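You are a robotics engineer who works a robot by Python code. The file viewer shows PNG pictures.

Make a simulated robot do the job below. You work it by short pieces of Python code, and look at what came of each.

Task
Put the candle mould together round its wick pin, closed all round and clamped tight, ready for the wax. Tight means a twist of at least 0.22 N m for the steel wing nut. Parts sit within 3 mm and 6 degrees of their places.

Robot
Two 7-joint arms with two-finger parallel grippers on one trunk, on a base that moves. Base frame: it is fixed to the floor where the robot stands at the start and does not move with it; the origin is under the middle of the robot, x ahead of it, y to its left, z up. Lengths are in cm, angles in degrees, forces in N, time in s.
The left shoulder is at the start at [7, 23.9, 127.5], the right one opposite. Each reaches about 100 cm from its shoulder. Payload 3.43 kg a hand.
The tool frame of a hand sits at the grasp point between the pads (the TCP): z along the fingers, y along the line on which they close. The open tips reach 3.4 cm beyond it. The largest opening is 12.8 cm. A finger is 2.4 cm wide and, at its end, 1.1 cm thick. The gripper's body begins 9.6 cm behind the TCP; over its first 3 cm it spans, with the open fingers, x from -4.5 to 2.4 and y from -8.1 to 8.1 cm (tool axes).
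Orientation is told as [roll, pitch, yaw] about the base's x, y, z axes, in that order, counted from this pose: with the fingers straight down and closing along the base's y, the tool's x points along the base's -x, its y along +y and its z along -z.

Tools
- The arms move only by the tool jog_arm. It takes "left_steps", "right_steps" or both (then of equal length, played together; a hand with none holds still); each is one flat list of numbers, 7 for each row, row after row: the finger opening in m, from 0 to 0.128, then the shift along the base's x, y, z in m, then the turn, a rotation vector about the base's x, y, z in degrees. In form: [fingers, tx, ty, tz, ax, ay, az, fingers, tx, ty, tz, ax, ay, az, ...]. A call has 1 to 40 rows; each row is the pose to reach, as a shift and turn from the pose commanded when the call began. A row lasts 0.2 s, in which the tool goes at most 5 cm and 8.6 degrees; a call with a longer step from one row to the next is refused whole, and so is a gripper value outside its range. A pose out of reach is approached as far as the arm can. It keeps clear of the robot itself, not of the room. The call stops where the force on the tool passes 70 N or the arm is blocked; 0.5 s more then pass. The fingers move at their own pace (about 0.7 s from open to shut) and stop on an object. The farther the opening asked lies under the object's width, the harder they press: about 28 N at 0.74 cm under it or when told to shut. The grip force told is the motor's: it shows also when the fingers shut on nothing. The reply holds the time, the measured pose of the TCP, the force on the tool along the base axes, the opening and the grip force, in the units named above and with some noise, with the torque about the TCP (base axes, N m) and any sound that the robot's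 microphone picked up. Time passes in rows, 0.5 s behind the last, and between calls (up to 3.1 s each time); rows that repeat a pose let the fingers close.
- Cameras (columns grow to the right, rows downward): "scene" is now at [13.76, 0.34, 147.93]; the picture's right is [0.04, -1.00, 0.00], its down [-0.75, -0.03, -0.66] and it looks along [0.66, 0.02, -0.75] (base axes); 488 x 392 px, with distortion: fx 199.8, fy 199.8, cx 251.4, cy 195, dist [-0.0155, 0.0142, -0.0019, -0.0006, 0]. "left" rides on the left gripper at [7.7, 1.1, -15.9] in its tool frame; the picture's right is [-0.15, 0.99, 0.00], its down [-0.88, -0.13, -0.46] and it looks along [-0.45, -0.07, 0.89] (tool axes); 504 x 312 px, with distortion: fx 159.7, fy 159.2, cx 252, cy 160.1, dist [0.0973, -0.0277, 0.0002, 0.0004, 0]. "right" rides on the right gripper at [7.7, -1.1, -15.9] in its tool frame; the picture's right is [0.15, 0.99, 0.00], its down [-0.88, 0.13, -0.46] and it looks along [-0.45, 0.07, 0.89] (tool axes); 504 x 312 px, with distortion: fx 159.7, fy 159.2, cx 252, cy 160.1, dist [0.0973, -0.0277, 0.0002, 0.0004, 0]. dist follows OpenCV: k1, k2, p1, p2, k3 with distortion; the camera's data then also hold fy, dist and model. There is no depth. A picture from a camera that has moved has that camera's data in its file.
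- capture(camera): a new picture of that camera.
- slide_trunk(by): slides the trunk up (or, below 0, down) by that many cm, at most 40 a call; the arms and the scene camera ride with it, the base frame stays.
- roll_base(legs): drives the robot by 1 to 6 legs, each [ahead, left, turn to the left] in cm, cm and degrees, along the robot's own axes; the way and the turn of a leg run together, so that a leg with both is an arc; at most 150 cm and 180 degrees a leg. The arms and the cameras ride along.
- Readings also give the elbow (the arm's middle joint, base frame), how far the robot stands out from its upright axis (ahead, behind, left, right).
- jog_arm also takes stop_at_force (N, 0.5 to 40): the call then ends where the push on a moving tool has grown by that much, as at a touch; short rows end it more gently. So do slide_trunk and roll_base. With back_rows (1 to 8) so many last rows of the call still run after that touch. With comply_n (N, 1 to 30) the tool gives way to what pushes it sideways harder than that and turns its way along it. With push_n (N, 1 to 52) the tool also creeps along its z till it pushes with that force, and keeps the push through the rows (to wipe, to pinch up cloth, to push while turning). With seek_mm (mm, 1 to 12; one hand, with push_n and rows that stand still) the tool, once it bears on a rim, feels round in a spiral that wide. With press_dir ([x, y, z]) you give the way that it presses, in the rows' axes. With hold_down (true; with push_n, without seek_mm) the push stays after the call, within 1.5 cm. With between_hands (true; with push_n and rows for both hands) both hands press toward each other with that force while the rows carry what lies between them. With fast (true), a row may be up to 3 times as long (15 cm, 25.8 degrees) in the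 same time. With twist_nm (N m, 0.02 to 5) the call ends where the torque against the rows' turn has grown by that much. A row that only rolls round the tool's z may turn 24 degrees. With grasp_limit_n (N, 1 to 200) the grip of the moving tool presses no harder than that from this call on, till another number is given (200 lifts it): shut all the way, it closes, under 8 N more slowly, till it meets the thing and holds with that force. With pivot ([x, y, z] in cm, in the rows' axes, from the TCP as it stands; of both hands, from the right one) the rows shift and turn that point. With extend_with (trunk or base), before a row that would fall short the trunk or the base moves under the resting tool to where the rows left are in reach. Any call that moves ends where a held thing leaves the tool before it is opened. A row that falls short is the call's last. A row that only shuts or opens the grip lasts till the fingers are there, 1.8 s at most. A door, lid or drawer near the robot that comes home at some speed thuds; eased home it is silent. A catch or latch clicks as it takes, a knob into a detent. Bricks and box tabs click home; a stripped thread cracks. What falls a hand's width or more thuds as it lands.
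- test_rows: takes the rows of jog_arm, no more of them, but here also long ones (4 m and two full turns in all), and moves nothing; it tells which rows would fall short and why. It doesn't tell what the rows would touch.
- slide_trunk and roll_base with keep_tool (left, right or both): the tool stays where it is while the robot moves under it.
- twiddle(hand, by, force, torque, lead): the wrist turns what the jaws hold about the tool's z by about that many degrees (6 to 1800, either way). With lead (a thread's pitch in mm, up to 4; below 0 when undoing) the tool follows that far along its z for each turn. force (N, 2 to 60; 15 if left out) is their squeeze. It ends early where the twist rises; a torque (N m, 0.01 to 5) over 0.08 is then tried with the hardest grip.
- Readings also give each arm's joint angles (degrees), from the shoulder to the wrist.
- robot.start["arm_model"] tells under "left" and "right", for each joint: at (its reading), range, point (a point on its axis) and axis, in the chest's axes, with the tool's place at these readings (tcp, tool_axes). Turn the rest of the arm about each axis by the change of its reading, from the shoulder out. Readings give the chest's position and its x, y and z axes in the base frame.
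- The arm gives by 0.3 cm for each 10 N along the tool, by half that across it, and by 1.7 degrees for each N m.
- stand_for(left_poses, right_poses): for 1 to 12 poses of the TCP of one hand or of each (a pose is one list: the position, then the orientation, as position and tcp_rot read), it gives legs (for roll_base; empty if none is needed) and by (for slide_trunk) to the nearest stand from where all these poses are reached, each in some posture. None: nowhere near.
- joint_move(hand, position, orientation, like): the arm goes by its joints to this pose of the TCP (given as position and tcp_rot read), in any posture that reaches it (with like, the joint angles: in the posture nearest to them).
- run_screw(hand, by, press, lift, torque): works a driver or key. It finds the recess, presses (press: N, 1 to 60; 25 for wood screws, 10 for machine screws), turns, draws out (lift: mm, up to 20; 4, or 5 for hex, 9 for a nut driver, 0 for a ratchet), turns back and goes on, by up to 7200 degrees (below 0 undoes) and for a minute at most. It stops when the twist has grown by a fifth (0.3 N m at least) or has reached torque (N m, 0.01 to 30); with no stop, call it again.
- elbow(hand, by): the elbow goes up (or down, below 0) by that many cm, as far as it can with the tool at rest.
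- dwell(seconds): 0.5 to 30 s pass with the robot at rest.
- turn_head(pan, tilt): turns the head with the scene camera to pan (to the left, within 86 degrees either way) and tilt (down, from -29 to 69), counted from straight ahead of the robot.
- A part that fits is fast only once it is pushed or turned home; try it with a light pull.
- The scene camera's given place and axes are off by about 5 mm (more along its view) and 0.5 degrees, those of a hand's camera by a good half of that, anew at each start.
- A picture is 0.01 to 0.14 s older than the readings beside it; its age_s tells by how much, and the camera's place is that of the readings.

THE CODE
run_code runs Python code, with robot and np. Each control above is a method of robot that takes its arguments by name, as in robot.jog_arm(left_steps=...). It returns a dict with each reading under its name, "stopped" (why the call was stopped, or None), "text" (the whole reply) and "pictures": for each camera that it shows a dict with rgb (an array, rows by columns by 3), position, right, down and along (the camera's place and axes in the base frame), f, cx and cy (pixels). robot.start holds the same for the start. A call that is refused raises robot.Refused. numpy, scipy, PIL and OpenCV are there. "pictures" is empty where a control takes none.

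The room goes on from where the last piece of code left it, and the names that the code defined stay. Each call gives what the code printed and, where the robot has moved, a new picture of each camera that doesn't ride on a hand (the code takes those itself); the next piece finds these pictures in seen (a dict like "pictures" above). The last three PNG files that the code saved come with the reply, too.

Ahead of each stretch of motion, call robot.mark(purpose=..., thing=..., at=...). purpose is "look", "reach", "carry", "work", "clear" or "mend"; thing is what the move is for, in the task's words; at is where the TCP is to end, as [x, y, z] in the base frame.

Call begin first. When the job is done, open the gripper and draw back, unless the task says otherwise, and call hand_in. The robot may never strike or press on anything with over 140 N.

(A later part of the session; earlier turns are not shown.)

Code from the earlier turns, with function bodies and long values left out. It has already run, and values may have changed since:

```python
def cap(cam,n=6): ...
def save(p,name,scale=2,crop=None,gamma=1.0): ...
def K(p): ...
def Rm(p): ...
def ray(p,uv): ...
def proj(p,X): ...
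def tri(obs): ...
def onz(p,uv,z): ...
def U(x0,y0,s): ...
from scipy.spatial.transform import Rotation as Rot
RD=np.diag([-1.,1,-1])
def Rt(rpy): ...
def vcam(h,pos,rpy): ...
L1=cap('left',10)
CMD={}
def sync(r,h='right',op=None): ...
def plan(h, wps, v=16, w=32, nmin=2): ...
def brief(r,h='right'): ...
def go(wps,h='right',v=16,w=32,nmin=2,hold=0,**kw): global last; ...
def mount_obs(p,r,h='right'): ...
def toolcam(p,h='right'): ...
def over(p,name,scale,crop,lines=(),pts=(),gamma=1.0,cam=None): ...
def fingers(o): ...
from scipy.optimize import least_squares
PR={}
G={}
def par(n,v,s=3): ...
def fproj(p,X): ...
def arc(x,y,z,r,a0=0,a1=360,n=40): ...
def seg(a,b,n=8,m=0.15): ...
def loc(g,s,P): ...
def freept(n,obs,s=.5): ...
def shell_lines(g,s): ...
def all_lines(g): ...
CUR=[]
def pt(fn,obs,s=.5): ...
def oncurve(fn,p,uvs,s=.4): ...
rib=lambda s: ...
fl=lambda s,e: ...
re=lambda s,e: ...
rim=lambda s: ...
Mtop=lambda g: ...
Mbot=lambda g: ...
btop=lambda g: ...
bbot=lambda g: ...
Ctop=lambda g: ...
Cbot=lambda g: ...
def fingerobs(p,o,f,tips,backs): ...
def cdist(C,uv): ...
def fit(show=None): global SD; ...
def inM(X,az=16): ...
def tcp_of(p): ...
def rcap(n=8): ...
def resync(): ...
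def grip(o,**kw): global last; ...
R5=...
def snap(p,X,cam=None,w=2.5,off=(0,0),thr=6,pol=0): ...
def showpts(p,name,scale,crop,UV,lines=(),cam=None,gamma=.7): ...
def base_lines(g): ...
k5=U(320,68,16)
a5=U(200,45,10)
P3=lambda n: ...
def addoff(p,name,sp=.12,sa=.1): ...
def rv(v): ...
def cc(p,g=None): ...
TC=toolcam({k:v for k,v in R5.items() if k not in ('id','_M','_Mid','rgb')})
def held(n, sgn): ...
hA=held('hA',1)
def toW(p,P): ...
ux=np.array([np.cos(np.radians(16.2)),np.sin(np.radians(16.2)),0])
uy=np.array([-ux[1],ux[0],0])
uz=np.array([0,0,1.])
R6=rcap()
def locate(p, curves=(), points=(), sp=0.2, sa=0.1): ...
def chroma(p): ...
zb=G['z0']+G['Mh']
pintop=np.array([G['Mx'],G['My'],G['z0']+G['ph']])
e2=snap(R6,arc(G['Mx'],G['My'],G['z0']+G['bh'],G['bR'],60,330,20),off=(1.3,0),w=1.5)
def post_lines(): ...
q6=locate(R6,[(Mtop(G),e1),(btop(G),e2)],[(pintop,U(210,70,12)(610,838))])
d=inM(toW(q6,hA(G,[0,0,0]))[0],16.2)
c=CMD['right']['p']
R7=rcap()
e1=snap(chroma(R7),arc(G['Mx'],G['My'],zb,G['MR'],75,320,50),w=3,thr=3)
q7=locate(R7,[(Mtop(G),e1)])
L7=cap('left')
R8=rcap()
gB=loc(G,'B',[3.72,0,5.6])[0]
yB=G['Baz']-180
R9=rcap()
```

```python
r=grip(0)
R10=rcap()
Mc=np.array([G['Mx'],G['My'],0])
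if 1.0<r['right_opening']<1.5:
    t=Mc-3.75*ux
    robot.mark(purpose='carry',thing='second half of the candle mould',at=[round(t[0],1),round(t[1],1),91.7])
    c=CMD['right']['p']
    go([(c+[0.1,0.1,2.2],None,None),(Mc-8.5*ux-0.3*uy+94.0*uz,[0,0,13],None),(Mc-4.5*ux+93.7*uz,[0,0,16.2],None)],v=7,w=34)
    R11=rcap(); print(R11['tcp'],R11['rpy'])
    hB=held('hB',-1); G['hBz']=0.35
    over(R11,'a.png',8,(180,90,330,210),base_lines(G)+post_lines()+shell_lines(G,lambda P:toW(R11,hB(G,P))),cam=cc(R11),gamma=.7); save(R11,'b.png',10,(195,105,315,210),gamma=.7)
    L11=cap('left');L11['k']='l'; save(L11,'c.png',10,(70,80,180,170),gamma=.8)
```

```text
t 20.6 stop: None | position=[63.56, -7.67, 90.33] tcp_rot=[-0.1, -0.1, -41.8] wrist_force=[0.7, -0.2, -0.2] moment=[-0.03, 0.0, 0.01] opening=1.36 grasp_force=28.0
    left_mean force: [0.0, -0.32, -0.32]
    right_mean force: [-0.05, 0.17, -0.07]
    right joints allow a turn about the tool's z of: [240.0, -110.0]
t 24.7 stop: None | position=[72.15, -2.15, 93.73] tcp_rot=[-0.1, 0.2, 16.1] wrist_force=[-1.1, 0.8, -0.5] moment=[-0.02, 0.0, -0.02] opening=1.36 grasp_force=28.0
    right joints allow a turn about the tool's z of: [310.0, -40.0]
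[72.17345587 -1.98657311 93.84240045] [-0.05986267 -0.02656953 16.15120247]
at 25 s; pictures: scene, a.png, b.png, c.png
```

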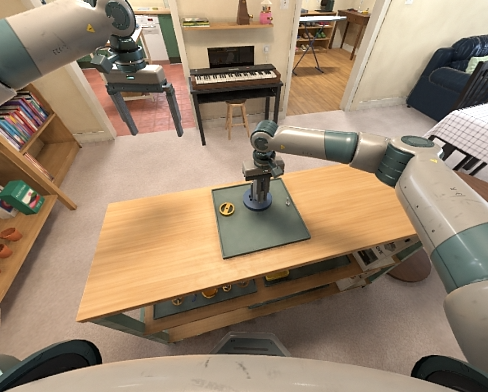

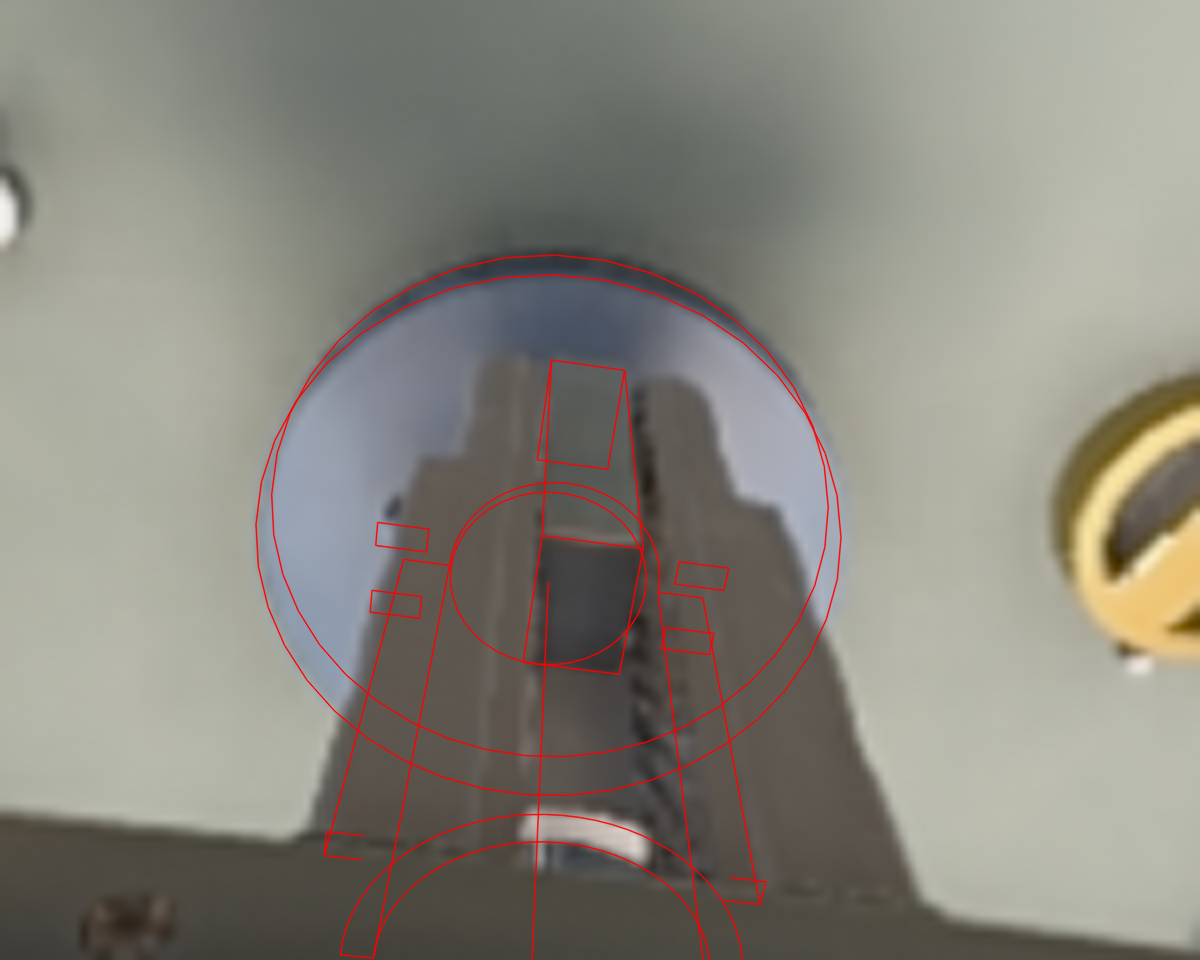

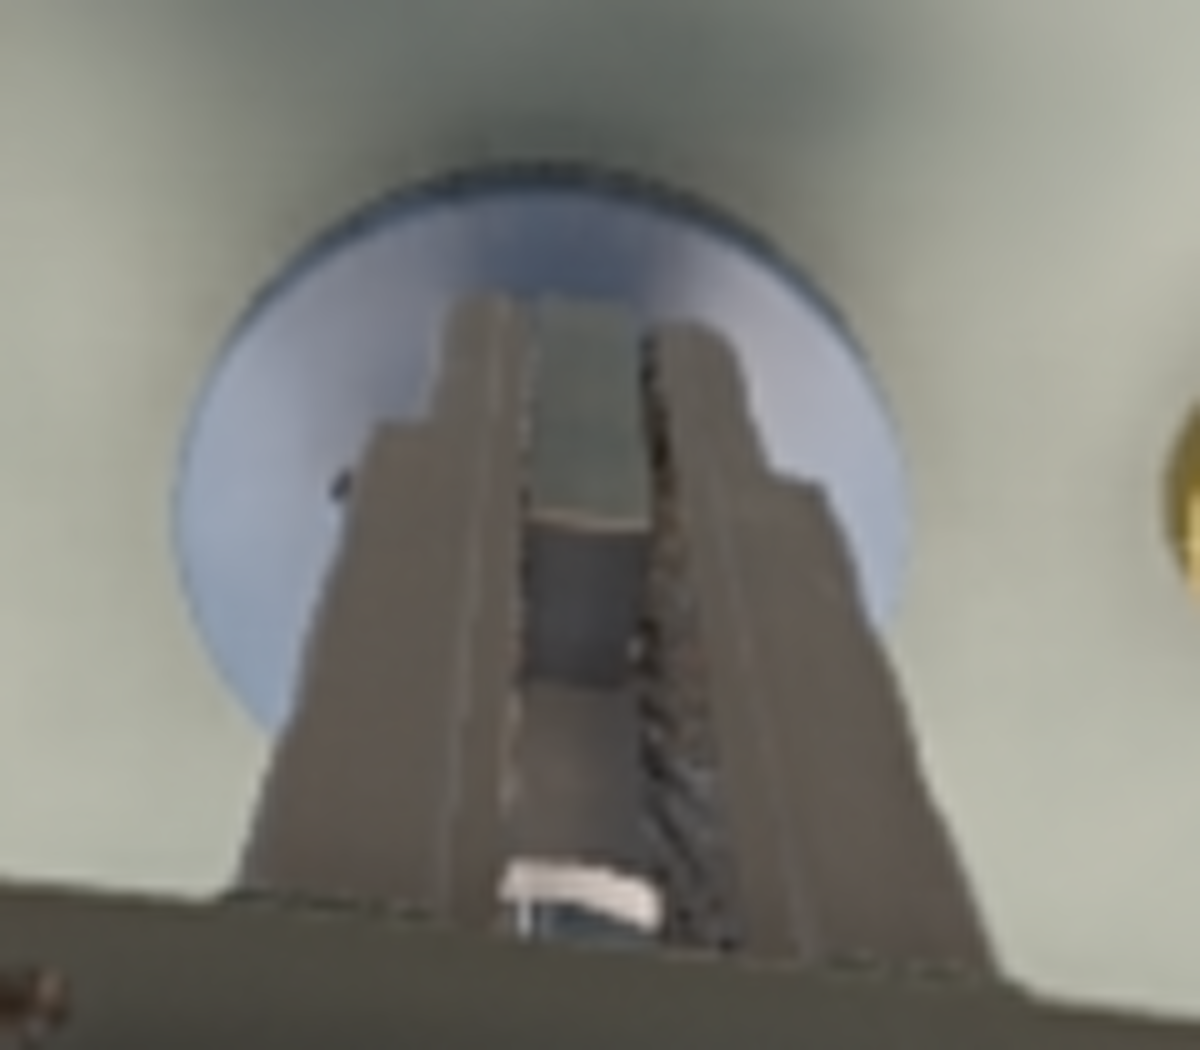

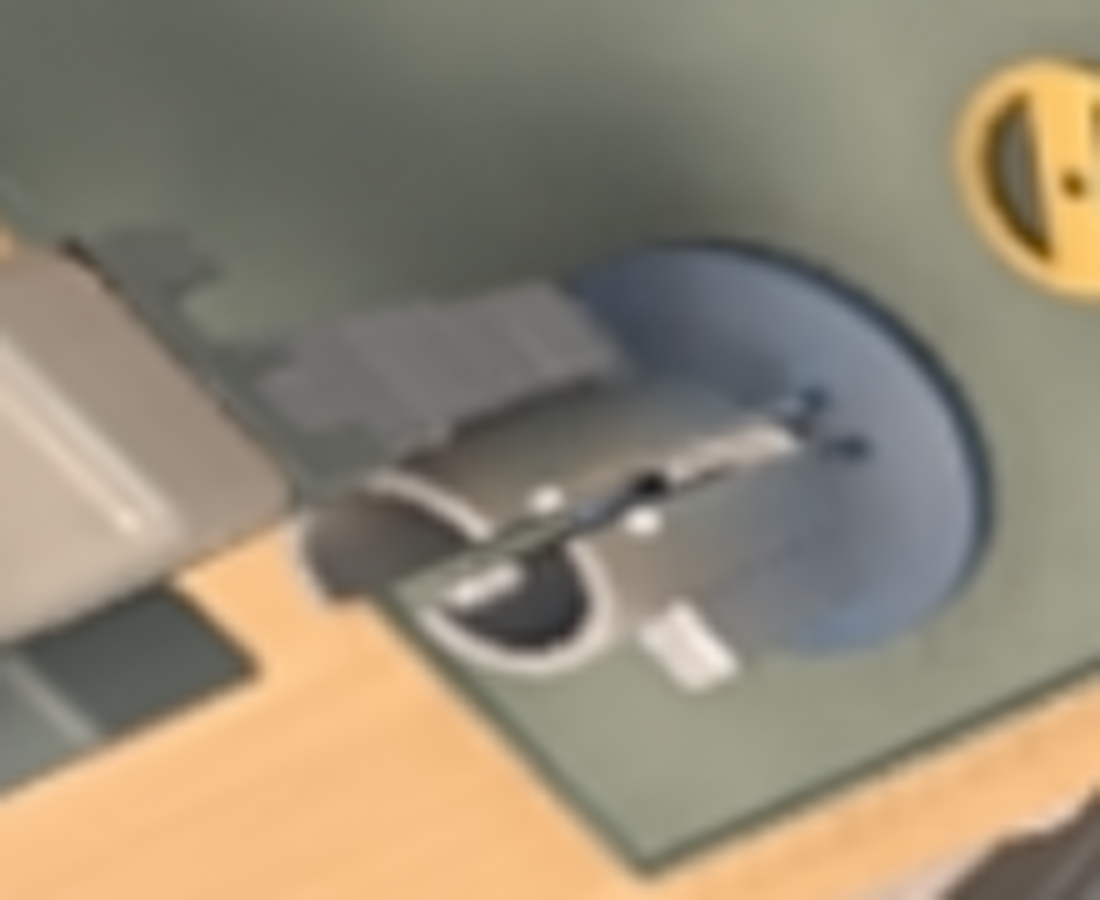

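```python
tcam=cc(TC); E=[]
for fn,w in [(lambda g:arc(0,0,g['H'],g['Ri'],-35,0,6),1.6),(lambda g:arc(0,0,g['H'],g['Ro'],-28,0,6),1.6),(lambda g:seg([g['rr'],-.6,g['rh']],[g['rr'],.6,g['rh']],5),1.6),(lambda g:seg([g['rr'],-.6,0],[g['rr'],.6,0],5),1.6),(lambda g:arc(0,0,g['rh'],g['Ro'],-10,10,5),1.6)]:
    e=snap(R11,hB(G,fn(G)),cam=tcam,w=w,off=(0,-.6),thr=4); E.append(e)
    def ext(g,fn=fn):
        P=fn(g); P=np.vstack([2*P[0]-P[1],P,2*P[-1]-P[-2]]); return hB(g,P)
    if len(e): oncurve(ext,TC,e,.5)
e1=snap(chroma(R11),arc(G['Mx'],G['My'],zb,G['MR'],90,325,50),w=2,thr=3)
e1b=snap(R11,arc(G['Mx'],G['My'],zb,G['MR'],160,230,12),w=1.2)
e1c=snap(R11,arc(G['Mx'],G['My'],G['z0'],G['MR'],160,230,12),w=1.2)
PR['hBz']=(G['hAz']+0.1,.1); PR['hBy']=(0.0,.03); PR['hBry']=(0,.2)
addoff(R11,'R11'); addoff(R9,'R9'); addoff(R7,'R7'); addoff(R6,'R6')
oncurve(Mtop,R11,e1,.5);oncurve(Mbot,R11,e1c,.5)
for p in (R5,R6,R7):
    oncurve(Mtop,p,snap(chroma(p),arc(G['Mx'],G['My'],zb,G['MR'],75,320,40),w=3,thr=3),.4)
pt(lambda g:[g['Mx'],g['My'],g['z0']+g['ph']],[(R7,a5(628,1003)),(R6,a5(607,951))],.6)
e9=snap(chroma(R9),arc(G['Mx'],G['My'],zb,G['MR'],90,250,30),w=2.5,thr=3); oncurve(Mtop,R9,e9,.5)
pt(lambda g:[g['Cx'],g['Cy'],g['z0']+g['Ch']],[(R9,U(0,0,3)(1287,309))],.7)
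fit(show=('r','z0','R','H','M','b','ph','C','f','h','N','W','oR11t','oR7t'))
zb=G['z0']+G['Mh']; Mc=np.array([G['Mx'],G['My'],0])
q11=locate(R11,[(Mtop(G),e1)])
for z in (0,G['H']): print(z,inM(toW(q11,hB(G,[0,0,z]))[0],16.2),toW(q11,hB(G,[0,0,z]))[0].round(2))
showpts(R11,'a.png',10,(195,105,315,210),E+[e1,e1c],base_lines(G)+shell_lines(G,lambda P:toW(q11,hB(G,P))),cam=q11)
seatA=lambda P:Mc+zb*uz+(P[:,:1]+0.04)*ux+P[:,1:2]*uy+P[:,2:]*uz
over(L11,'b.png',14,(90,95,175,155),shell_lines(G,seatA)+shell_lines(G,lambda P:toW(q11,hB(G,P))),cam=cc(L1),gamma=.8)
```

```text
rms 0.64 max 5.2
rt0=-0.14±0.03, ra0=-0.22±0.10, rt1=0.05±0.05, ra1=0.17±0.09, rt2=0.39±0.09, ra2=0.09±0.10, z0=84.56±0.11, Ri=1.98±0.01, Ro=2.36±0.01, H=9.99±0.07, rt=0.64±0.03, rr=4.25±0.03, rh=6.98±0.07, fw=2.84±0.03, ft=0.38±0.06, fh=8.35±0.07, Mx=76.52±0.04, My=-0.77±0.03, MR=5.98±0.02, Mh=1.45±0.06, bR=1.96±0.02, bh=2.30±0.07, ph=12.93±0.10, Cx=70.38±0.04, Cy=11.14±0.06, CR=2.93±0.02, Ch=1.51±0.06, Maz=15.00±20.00, N0=74.50±0.06, N1=-13.10±0.06, N2=85.51±0.14, fW=1.11±0.02, fZ=3.40±0.05, fO=0.01±0.03, W10=72.89±0.07, W11=-13.16±0.08, W12=86.51±0.15, W20=76.14±0.08, W21=-13.06±0.08, W22=86.64±0.16, hAx=-0.11±0.05, hAy=0.01±0.03, hAz=0.34±0.13, hArx=-0.07±0.13, hAry=0.21±0.22, hArz=0.01±0.37, hBx=0.04±0.07, hBy=-0.00±0.03, hBz=0.39±0.09, hBrx=-0.00±0.15, hBry=0.17±0.22, hBrz=0.01±0.46, oR11t0=0.20±0.05, oR11t1=-0.01±0.05, oR11t2=-0.07±0.07, oR7t0=0.04±0.04, oR7t1=-0.10±0.04, oR7t2=-0.07±0.05
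pose err [ 0.23 -0.   -0.08 -0.    0.01 -0.  ] rms 0.48 tcp [72.4  -1.99 93.76] [-0.06 -0.02 16.15]
0 [-0.59 -0.03] [75.96 -0.97 88.06]
9.992445164566268 [-0.57 -0.02] [75.98 -0.95 98.05]
at 25 s; pictures: a.png, b.png
```

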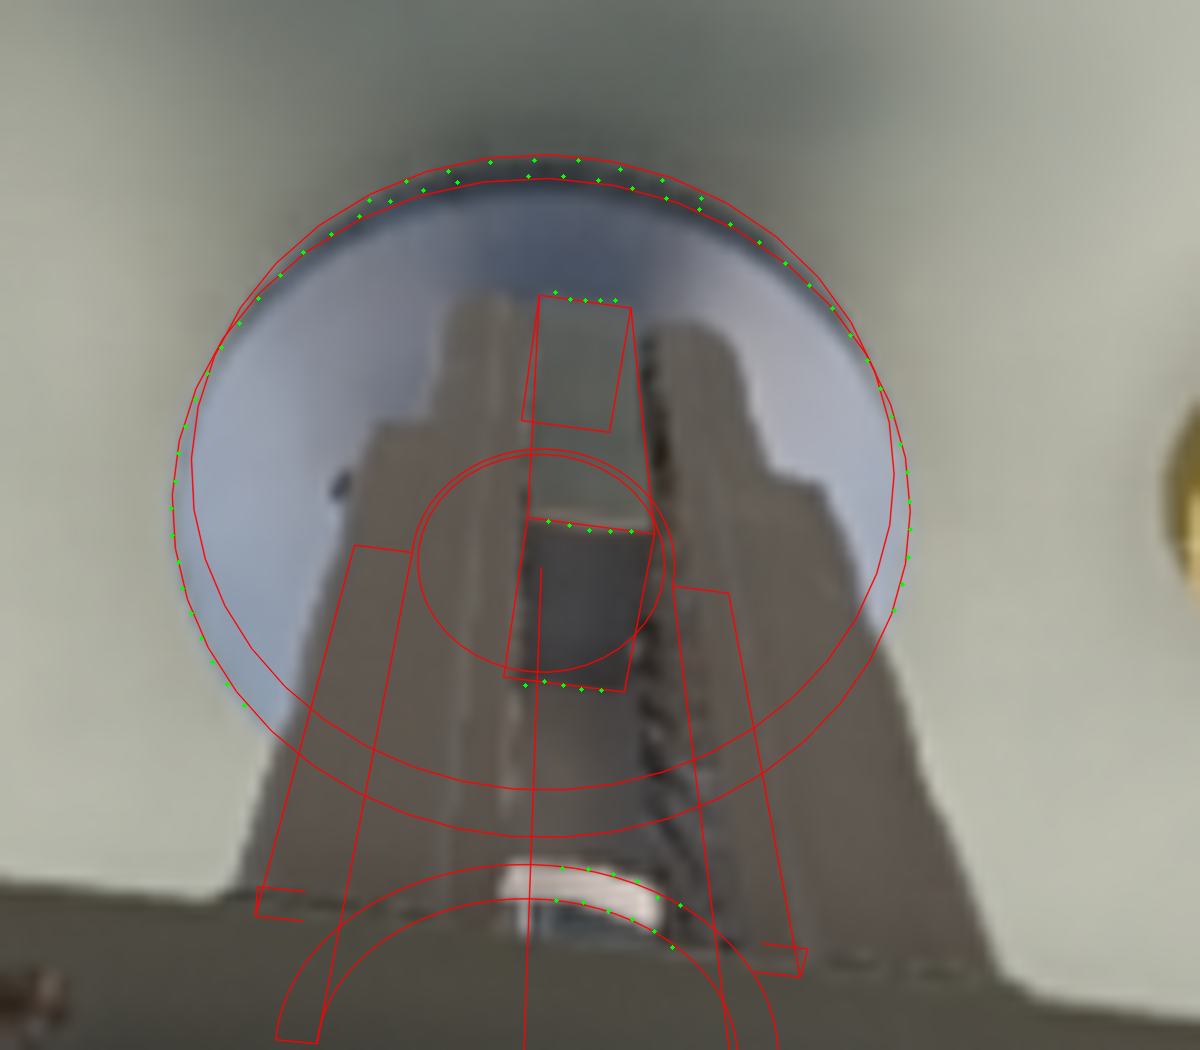

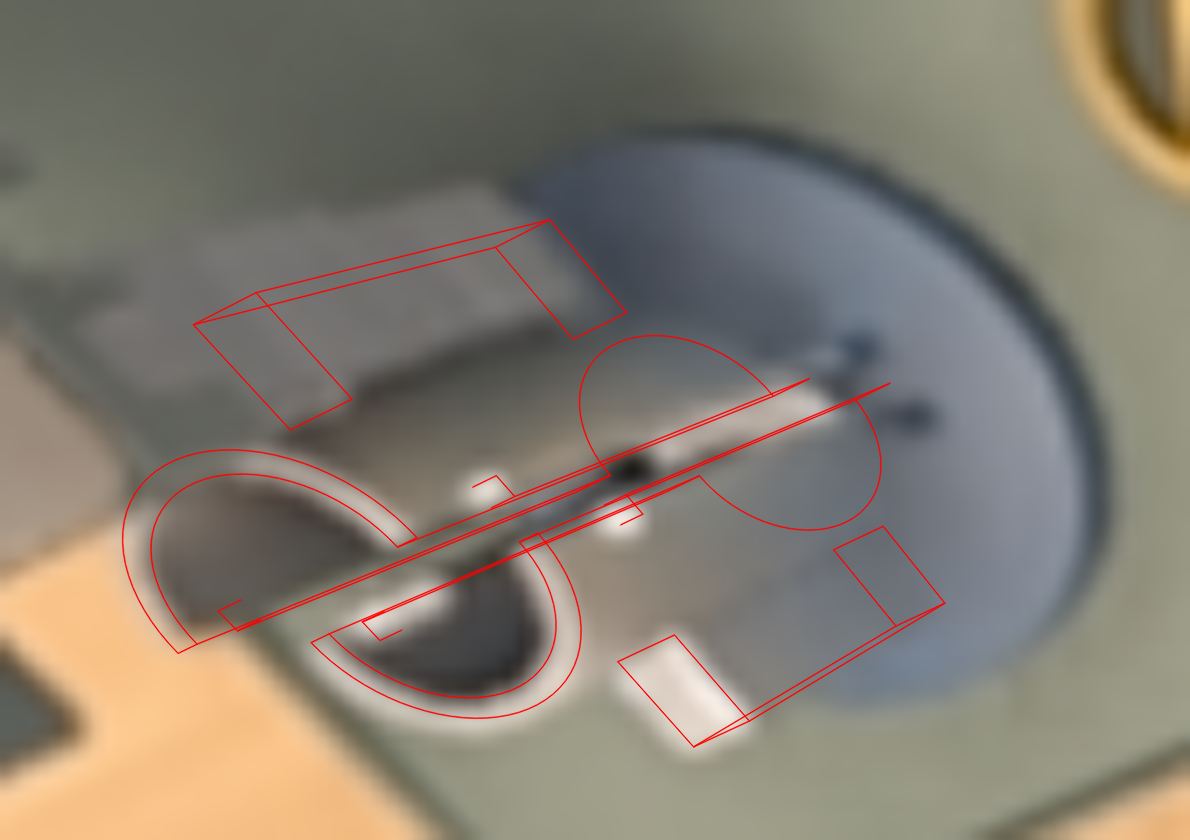

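```python
CUR[:]=[c for c in CUR if not (c[1] is Mtop and (c[0] is R11 or c[0] is R9))]
def base_edge(p,cam=None,w=2):
    A=lambda a,b,n:arc(G['Mx'],G['My'],zb,G['MR'],a,b,n)
    e=[snap(chroma(p),A(90,125,8),w=w,thr=3,cam=cam),snap(chroma(p),A(275,322,10),w=w,thr=3,cam=cam)]
    C=A(165,225,12); uv=fproj(cam or cc(p),C); t=uv[1]-uv[0]; n=np.array([-t[1],t[0]]); inward=np.sign(n@(fproj(cam or cc(p),Mc+zb*uz)[0]-uv[0]))
    e.append(snap(p,C,w=w,pol=inward,cam=cam)); return np.vstack([x for x in e if len(x)])
e1=base_edge(R11); oncurve(Mtop,R11,e1,.5)
fit(show=('z0','M','hB','oR11t'))
zb=G['z0']+G['Mh']; Mc=np.array([G['Mx'],G['My'],0])
q11=locate(R11,[(Mtop(G),e1)]); d=inM(toW(q11,hB(G,[0,0,0]))[0],16.2); print(d)
if -0.85<d[0]<-0.62:
    c=CMD['right']['p']
    go([(c+0.68*ux+0.02*uy-0.5*uz,None,None)],v=2,stop_at_force=4)
    R12=rcap(); e1=base_edge(R12); q12=locate(R12,[(Mtop(G),e1)])
    for z in (0,G['H']): print(z,inM(toW(q12,hB(G,[0,0,z]))[0],16.2),toW(q12,hB(G,[0,0,z]))[0].round(2))
    showpts(R12,'a.png',10,(195,105,315,210),[e1],base_lines(G),cam=q12)
    L12=cap('left'); save(L12,'b.png',14,(90,95,175,155),gamma=.8)
```

```text
rms 0.63 max 5.2
z0=84.54±0.11, Mx=76.50±0.04, My=-0.79±0.03, MR=5.95±0.02, Mh=1.59±0.06, Maz=15.00±20.00, hBx=0.04±0.07, hBy=-0.00±0.03, hBz=0.41±0.09, hBrx=-0.00±0.15, hBry=0.12±0.20, hBrz=0.01±0.46, oR11t0=0.06±0.05, oR11t1=-0.06±0.05, oR11t2=-0.08±0.08
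pose err [ 0.03 -0.09 -0.09 -0.02 -0.01 -0.01] rms 0.39 tcp [72.21 -2.08 93.76] [-0.08 -0.03 16.15]
[-0.78 -0.06]
t 26.3 stop: None | position=[72.76, -1.87, 93.29] tcp_rot=[-0.1, 0.2, 16.2] wrist_force=[0.1, -0.6, -1.6] moment=[0.02, 0.01, -0.02] opening=1.36 grasp_force=28.0
    right joints allow a turn about the tool's z of: [310.0, -40.0]
pose err [-0.11 -0.18  0.05 -0.02 -0.   -0.  ] rms 0.35 tcp [72.78 -1.92 93.28] [-0.03  0.06 16.23]
0 [-0.2  -0.05] [76.32 -0.89 87.56]
10.04664265452073 [-0.17 -0.05] [76.35 -0.88 97.61]
at 26 s; pictures: scene, a.png, b.png
```

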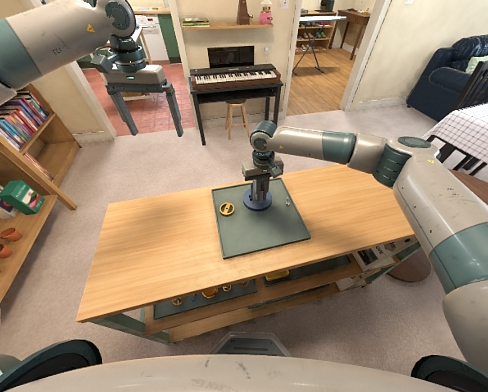

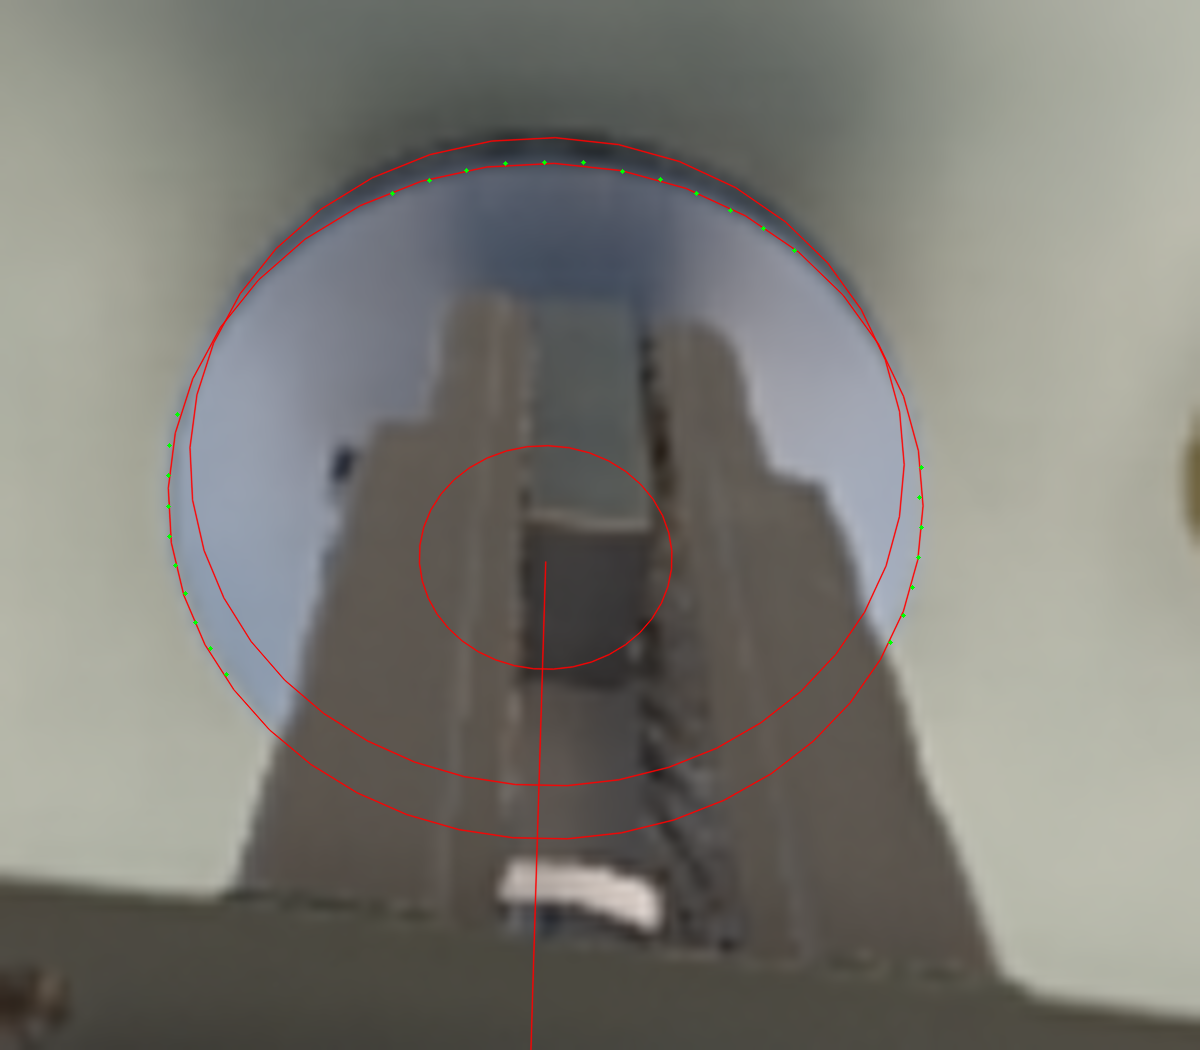

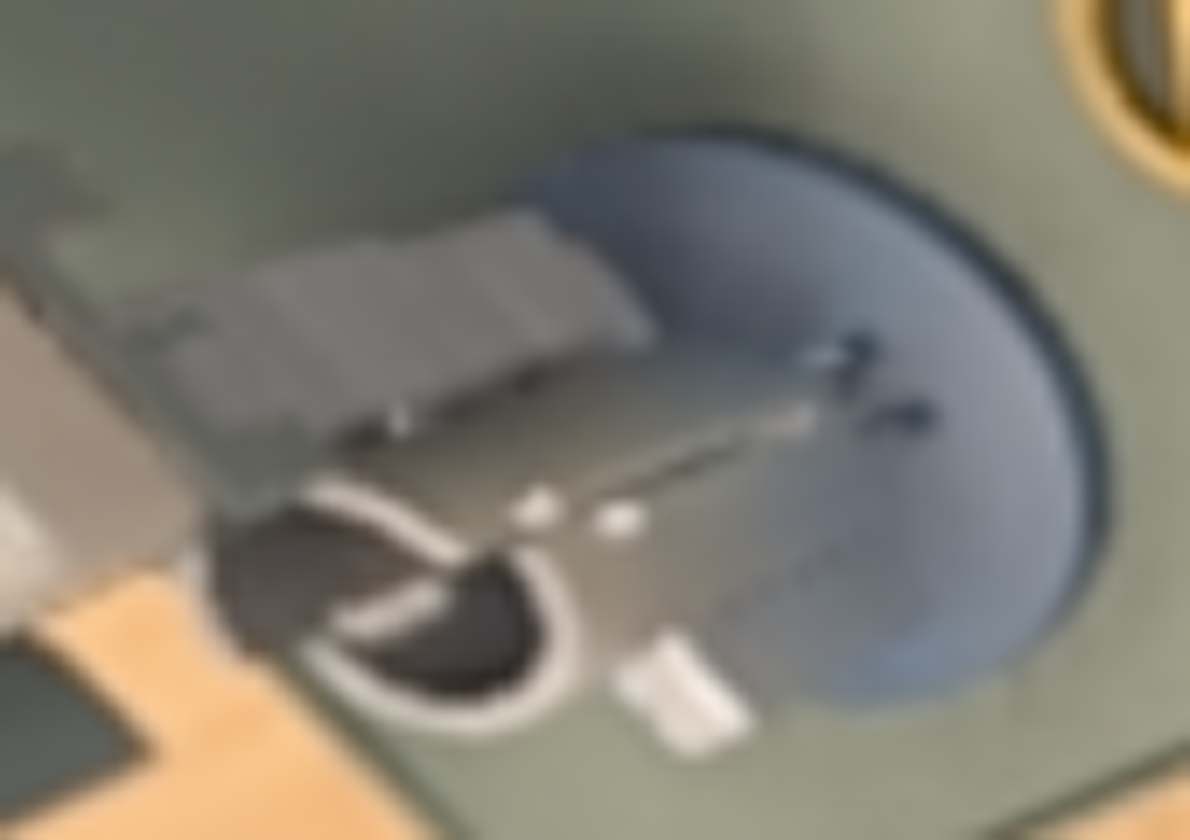

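```python
c=CMD['right']['p']
go([(c+0.16*ux+0.04*uy-0.08*uz,None,None),(c+0.16*ux+0.04*uy-1.85*uz,None,None)],v=1.2,stop_at_force=3)
R13=rcap(); e1=base_edge(R13); q13=locate(R13,[(Mtop(G),e1)])
for z in (0,G['H']): print(z,inM(toW(q13,hB(G,[0,0,z]))[0],16.2),toW(q13,hB(G,[0,0,z]))[0].round(2))
showpts(R13,'a.png',10,(195,105,315,210),[e1],base_lines(G)+shell_lines(G,lambda P:toW(q13,hB(G,P))),cam=q13)
L13=cap('left'); save(L13,'b.png',14,(90,95,175,155),gamma=.8)
```

```text
t 28.9 stop: stopped in row 11 (right hand): the force on the tool changed by as much as was asked; the commanded pose now lies on the row's line, as far along as the tool got | position=[72.92, -1.74, 91.92] tcp_rot=[0.0, 0.1, 16.2] wrist_force=[-1.0, 0.7, 0.7] moment=[0.09, -0.02, 0.02] opening=1.36 grasp_force=28.6
    right joints allow a turn about the tool's z of: [310.0, -40.0]
    stopped in row 11 (right hand): the force on the tool changed by as much as was asked; the commanded pose now lies on the row's line, as far along as the tool got
pose err [-0.01 -0.25 -0.06 -0.01 -0.01 -0.01] rms 1.05 tcp [72.91 -1.75 91.95] [-1.500e-01  1.000e-02  1.619e+01]
0 [-0.02  0.06] [76.47 -0.73 86.23]
10.04664265452073 [0.   0.09] [76.48 -0.7  96.28]
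at 29 s; pictures: scene, a.png, b.png
```

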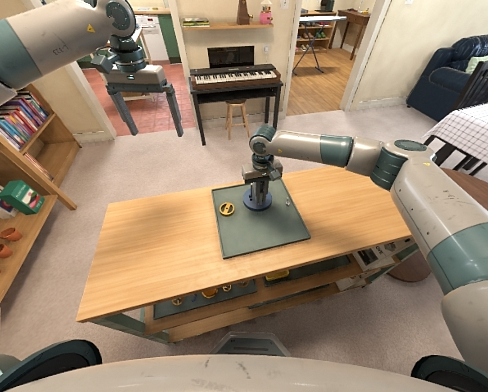

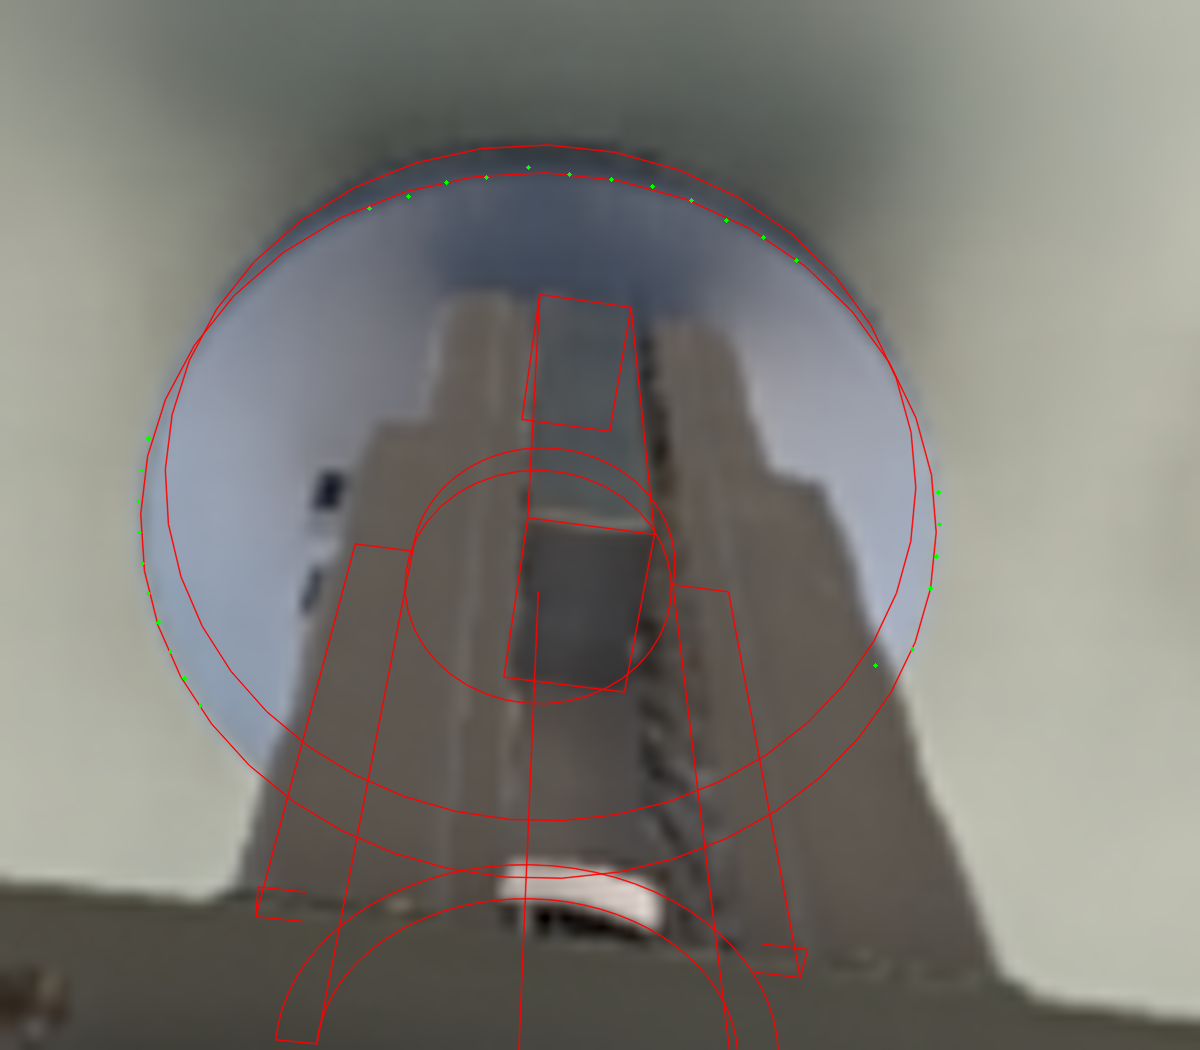

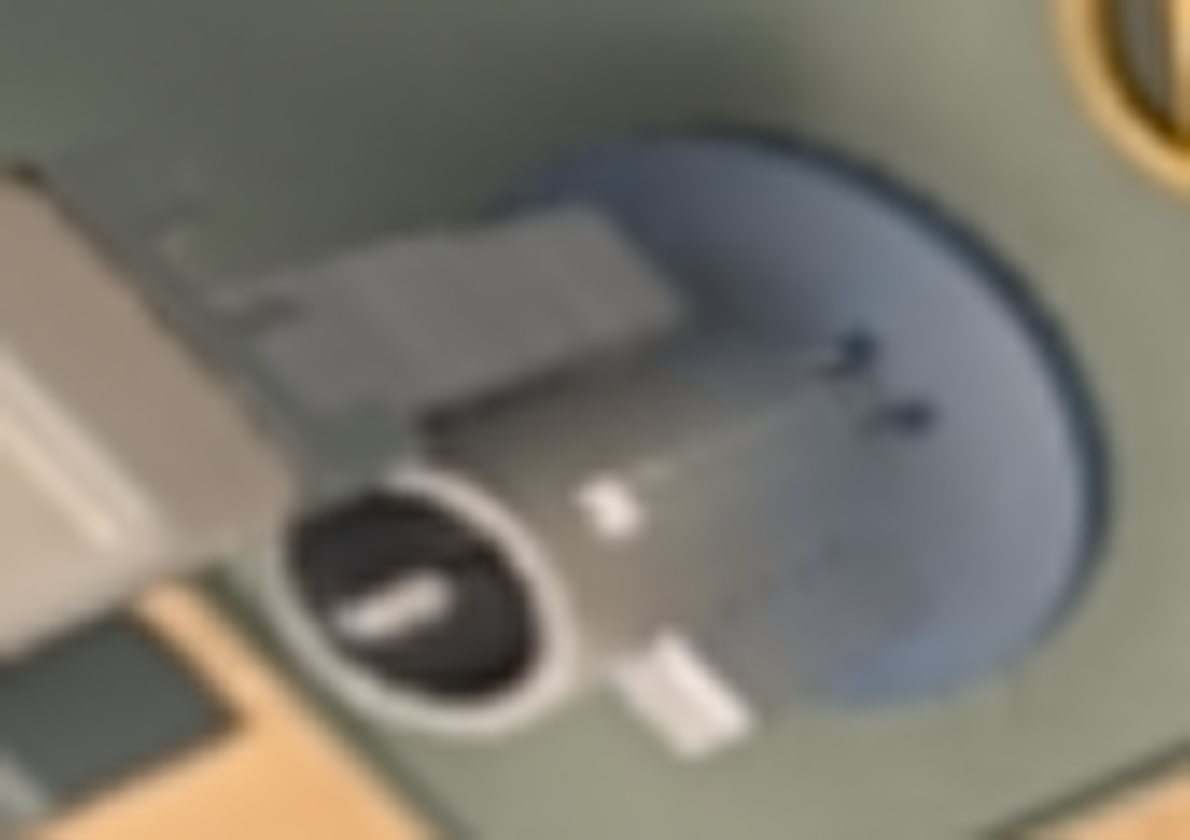

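```python
zc=G['z0']+G['Ch']
B=[onz(cc(R5),k5(*u),zc) for u in [(280,690),(762,225),(402,810),(890,370)]]
bar=np.degrees(np.arctan2(*((B[0]-B[1])+(B[2]-B[3]))[1::-1])); print('bar az',bar,'width',np.linalg.norm(B[0]-B[2]),'r',[np.linalg.norm(b[:2]-[G['Cx'],G['Cy']]).round(2) for b in B])
print('hole r',[np.linalg.norm(onz(cc(R5),k5(*u),zc)[:2]-[G['Cx'],G['Cy']]).round(2) for u in [(520,550),(590,488),(610,520),(555,585)]],[G[f'speck{i}'] for i in range(3)])
CMD['right'].update(p=np.array([72.9,-1.8,91.88]),rpy=np.array([-0.05,0.05,16.2]))
robot.mark(purpose='clear',thing='second half of the candle mould',at=[69.8,-2.5,92.8])
grip(3.4)
Cc=np.array([G['Cx'],G['Cy'],0]); c=CMD['right']['p']
robot.mark(purpose='reach',thing='top ring of the candle mould',at=[round(Cc[0],1),round(Cc[1],1),88.3])
go([(c-2.6*ux+0.6*uz,[0,0,16.2],None),([68.6,0.5,93.5],[0,0,4],4.5),([69.3,7.5,93.5],[0,0,-24],7.0),(Cc+91.0*uz,[0,0,-38],7.4)],v=10,w=34)
R14=rcap(); print(R14['tcp'],R14['rpy'])
cap_lines=lambda g:all_lines(g)[-2:]
tips=[toW(dict(tcp=R14['tcp']*[1,1,0]+88.25*uz,rpy=R14['rpy']),[[1.2,s*3.7,3.4],[1.2,s*4.8,3.4],[-1.2,s*4.8,3.4],[-1.2,s*3.7,3.4],[1.2,s*3.7,3.4]]) for s in (1,-1)]
over(R14,'a.png',8,(180,85,330,205),cap_lines(G)+tips,cam=cc(R14),gamma=.8)
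L14=cap('left'); save(L14,'b.png',10,(80,70,200,160),gamma=.8)
```

```text
bar az -14.15066510517626 width 1.687544687786026 r [np.float64(2.34), np.float64(2.41), np.float64(2.34), np.float64(2.42)]
hole r [np.float64(0.37), np.float64(0.39), np.float64(0.32), np.float64(0.37)] [np.float64(73.87150230730028), np.float64(11.990502418349074), np.float64(85.33798403046379)]
t 29.5 stop: None | position=[72.94, -1.75, 91.91] tcp_rot=[-0.1, 0.2, 16.2] wrist_force=[-0.3, -0.5, -0.1] moment=[0.01, 0.0, -0.03] opening=3.39 grasp_force=0.1
    left_mean force: [-0.15, 0.06, -0.02]
    right_mean force: [-0.46, 0.25, -0.03]
    right joints allow a turn about the tool's z of: [310.0, -40.0]
t 32.6 stop: None | position=[70.49, 11.06, 90.84] tcp_rot=[0.0, 0.1, -38.1] wrist_force=[0.7, 0.0, 0.7] moment=[0.0, 0.01, 0.0] opening=7.36 grasp_force=0.2
    right joints allow a turn about the tool's z of: [250.0, -100.0]
[70.42927728 11.04482682 91.00374756] [  0.09945207   0.13604133 -38.17016304]
at 33 s; pictures: scene, a.png, b.png
```

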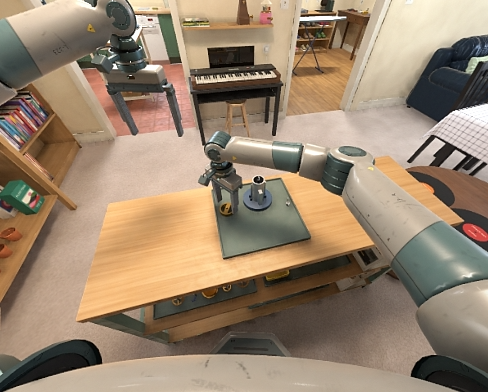

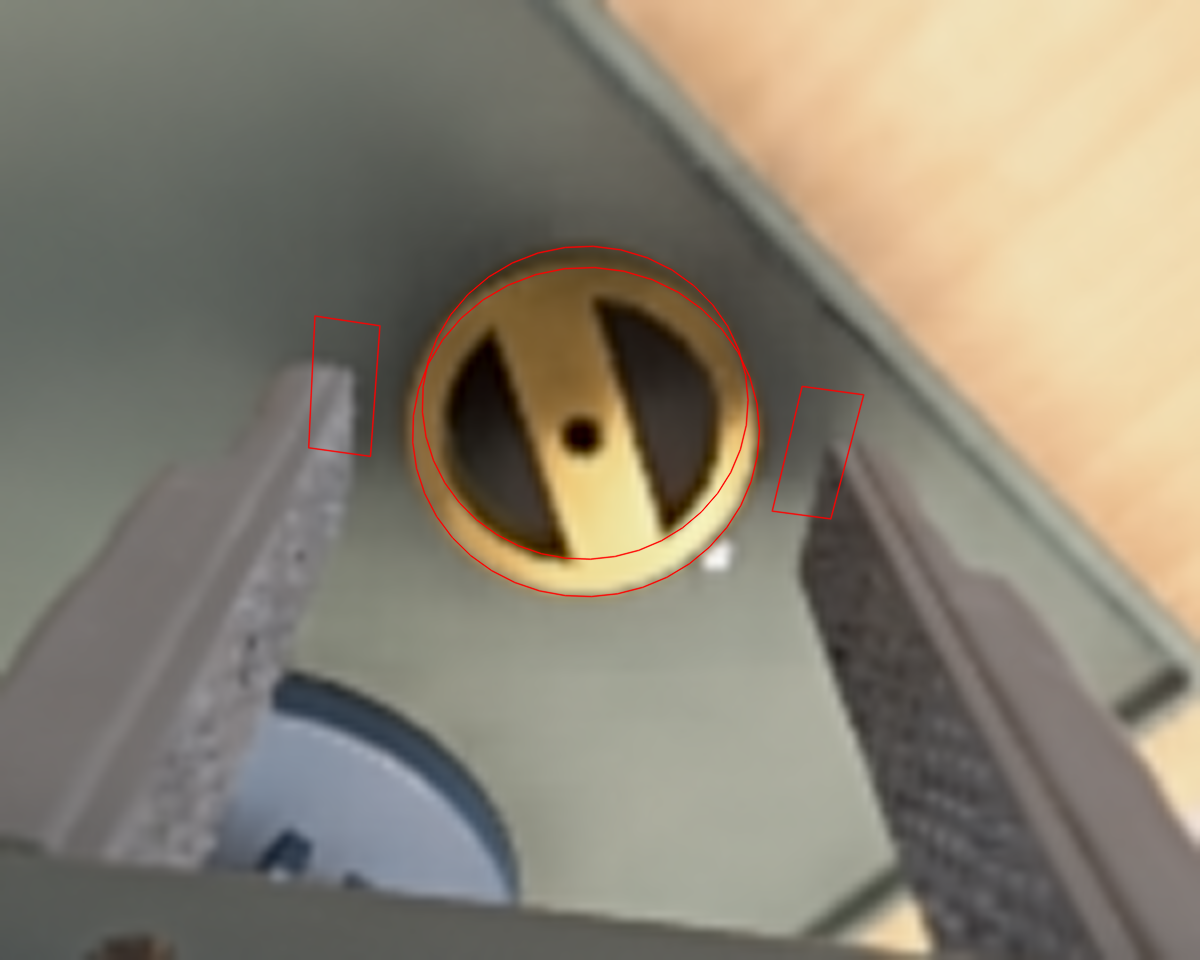

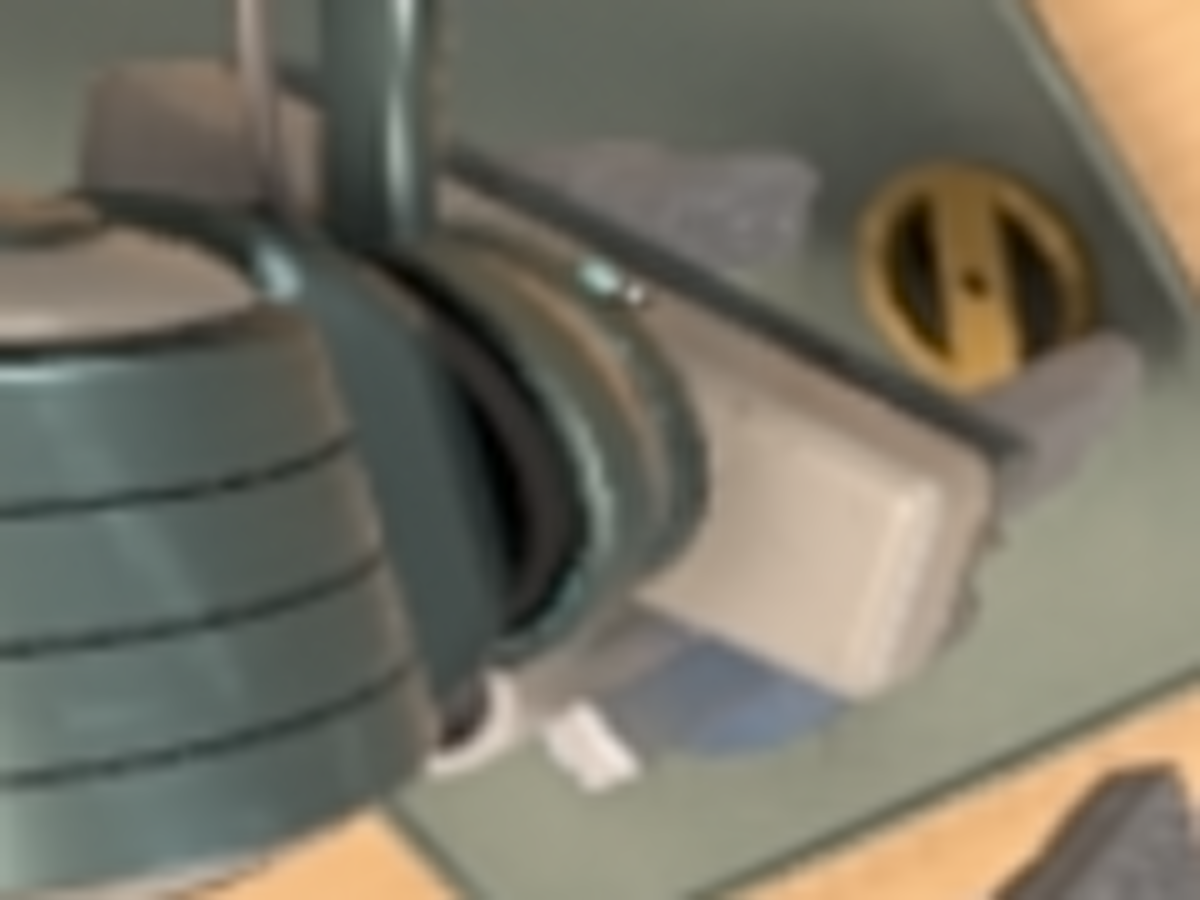

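```python
X=onz(cc(R14),U(180,85,8)(581,437),zc); d=(X-R14['tcp'])*[1,1,0]; print(d)
c=CMD['right']['p']
go([(c+d-2.8*uz,None,None)],v=4,stop_at_force=4)
R15=rcap()
r=grip(0)
R16=rcap(); print(R15['tcp'],R16['tcp'],R16['rpy'])
over(R15,'a.png',10,(200,95,315,195),cap_lines(G),cam=cc(R15),gamma=.8)
over(R16,'b.png',10,(200,95,315,195),cap_lines(G),cam=cc(R16),gamma=.8)
```

```text
[-0.17402052  0.06076811 -0.        ]
t 34.5 stop: None | position=[70.32, 11.21, 88.15] tcp_rot=[0.1, -0.1, -38.0] wrist_force=[-0.3, 0.5, 0.1] moment=[-0.01, -0.01, 0.05] opening=7.36 grasp_force=0.2
    right joints allow a turn about the tool's z of: [260.0, -100.0]
t 35.5 stop: None | position=[70.42, 11.29, 88.29] tcp_rot=[0.0, -0.2, -38.1] wrist_force=[0.2, 0.6, 0.5] moment=[-0.01, -0.03, -0.02] opening=5.71 grasp_force=27.5
    left_mean force: [-0.09, -0.18, -0.15]
    right_mean force: [-0.3, -0.47, 0.84]
    right joints allow a turn about the tool's z of: [260.0, -100.0]
[70.38764555 11.25276824 88.19436431] [70.37106671 11.36675113 88.1631508 ] [ 4.38040198e-03 -9.70424096e-02 -3.80632887e+01]
at 35 s; pictures: scene, a.png, b.png
```

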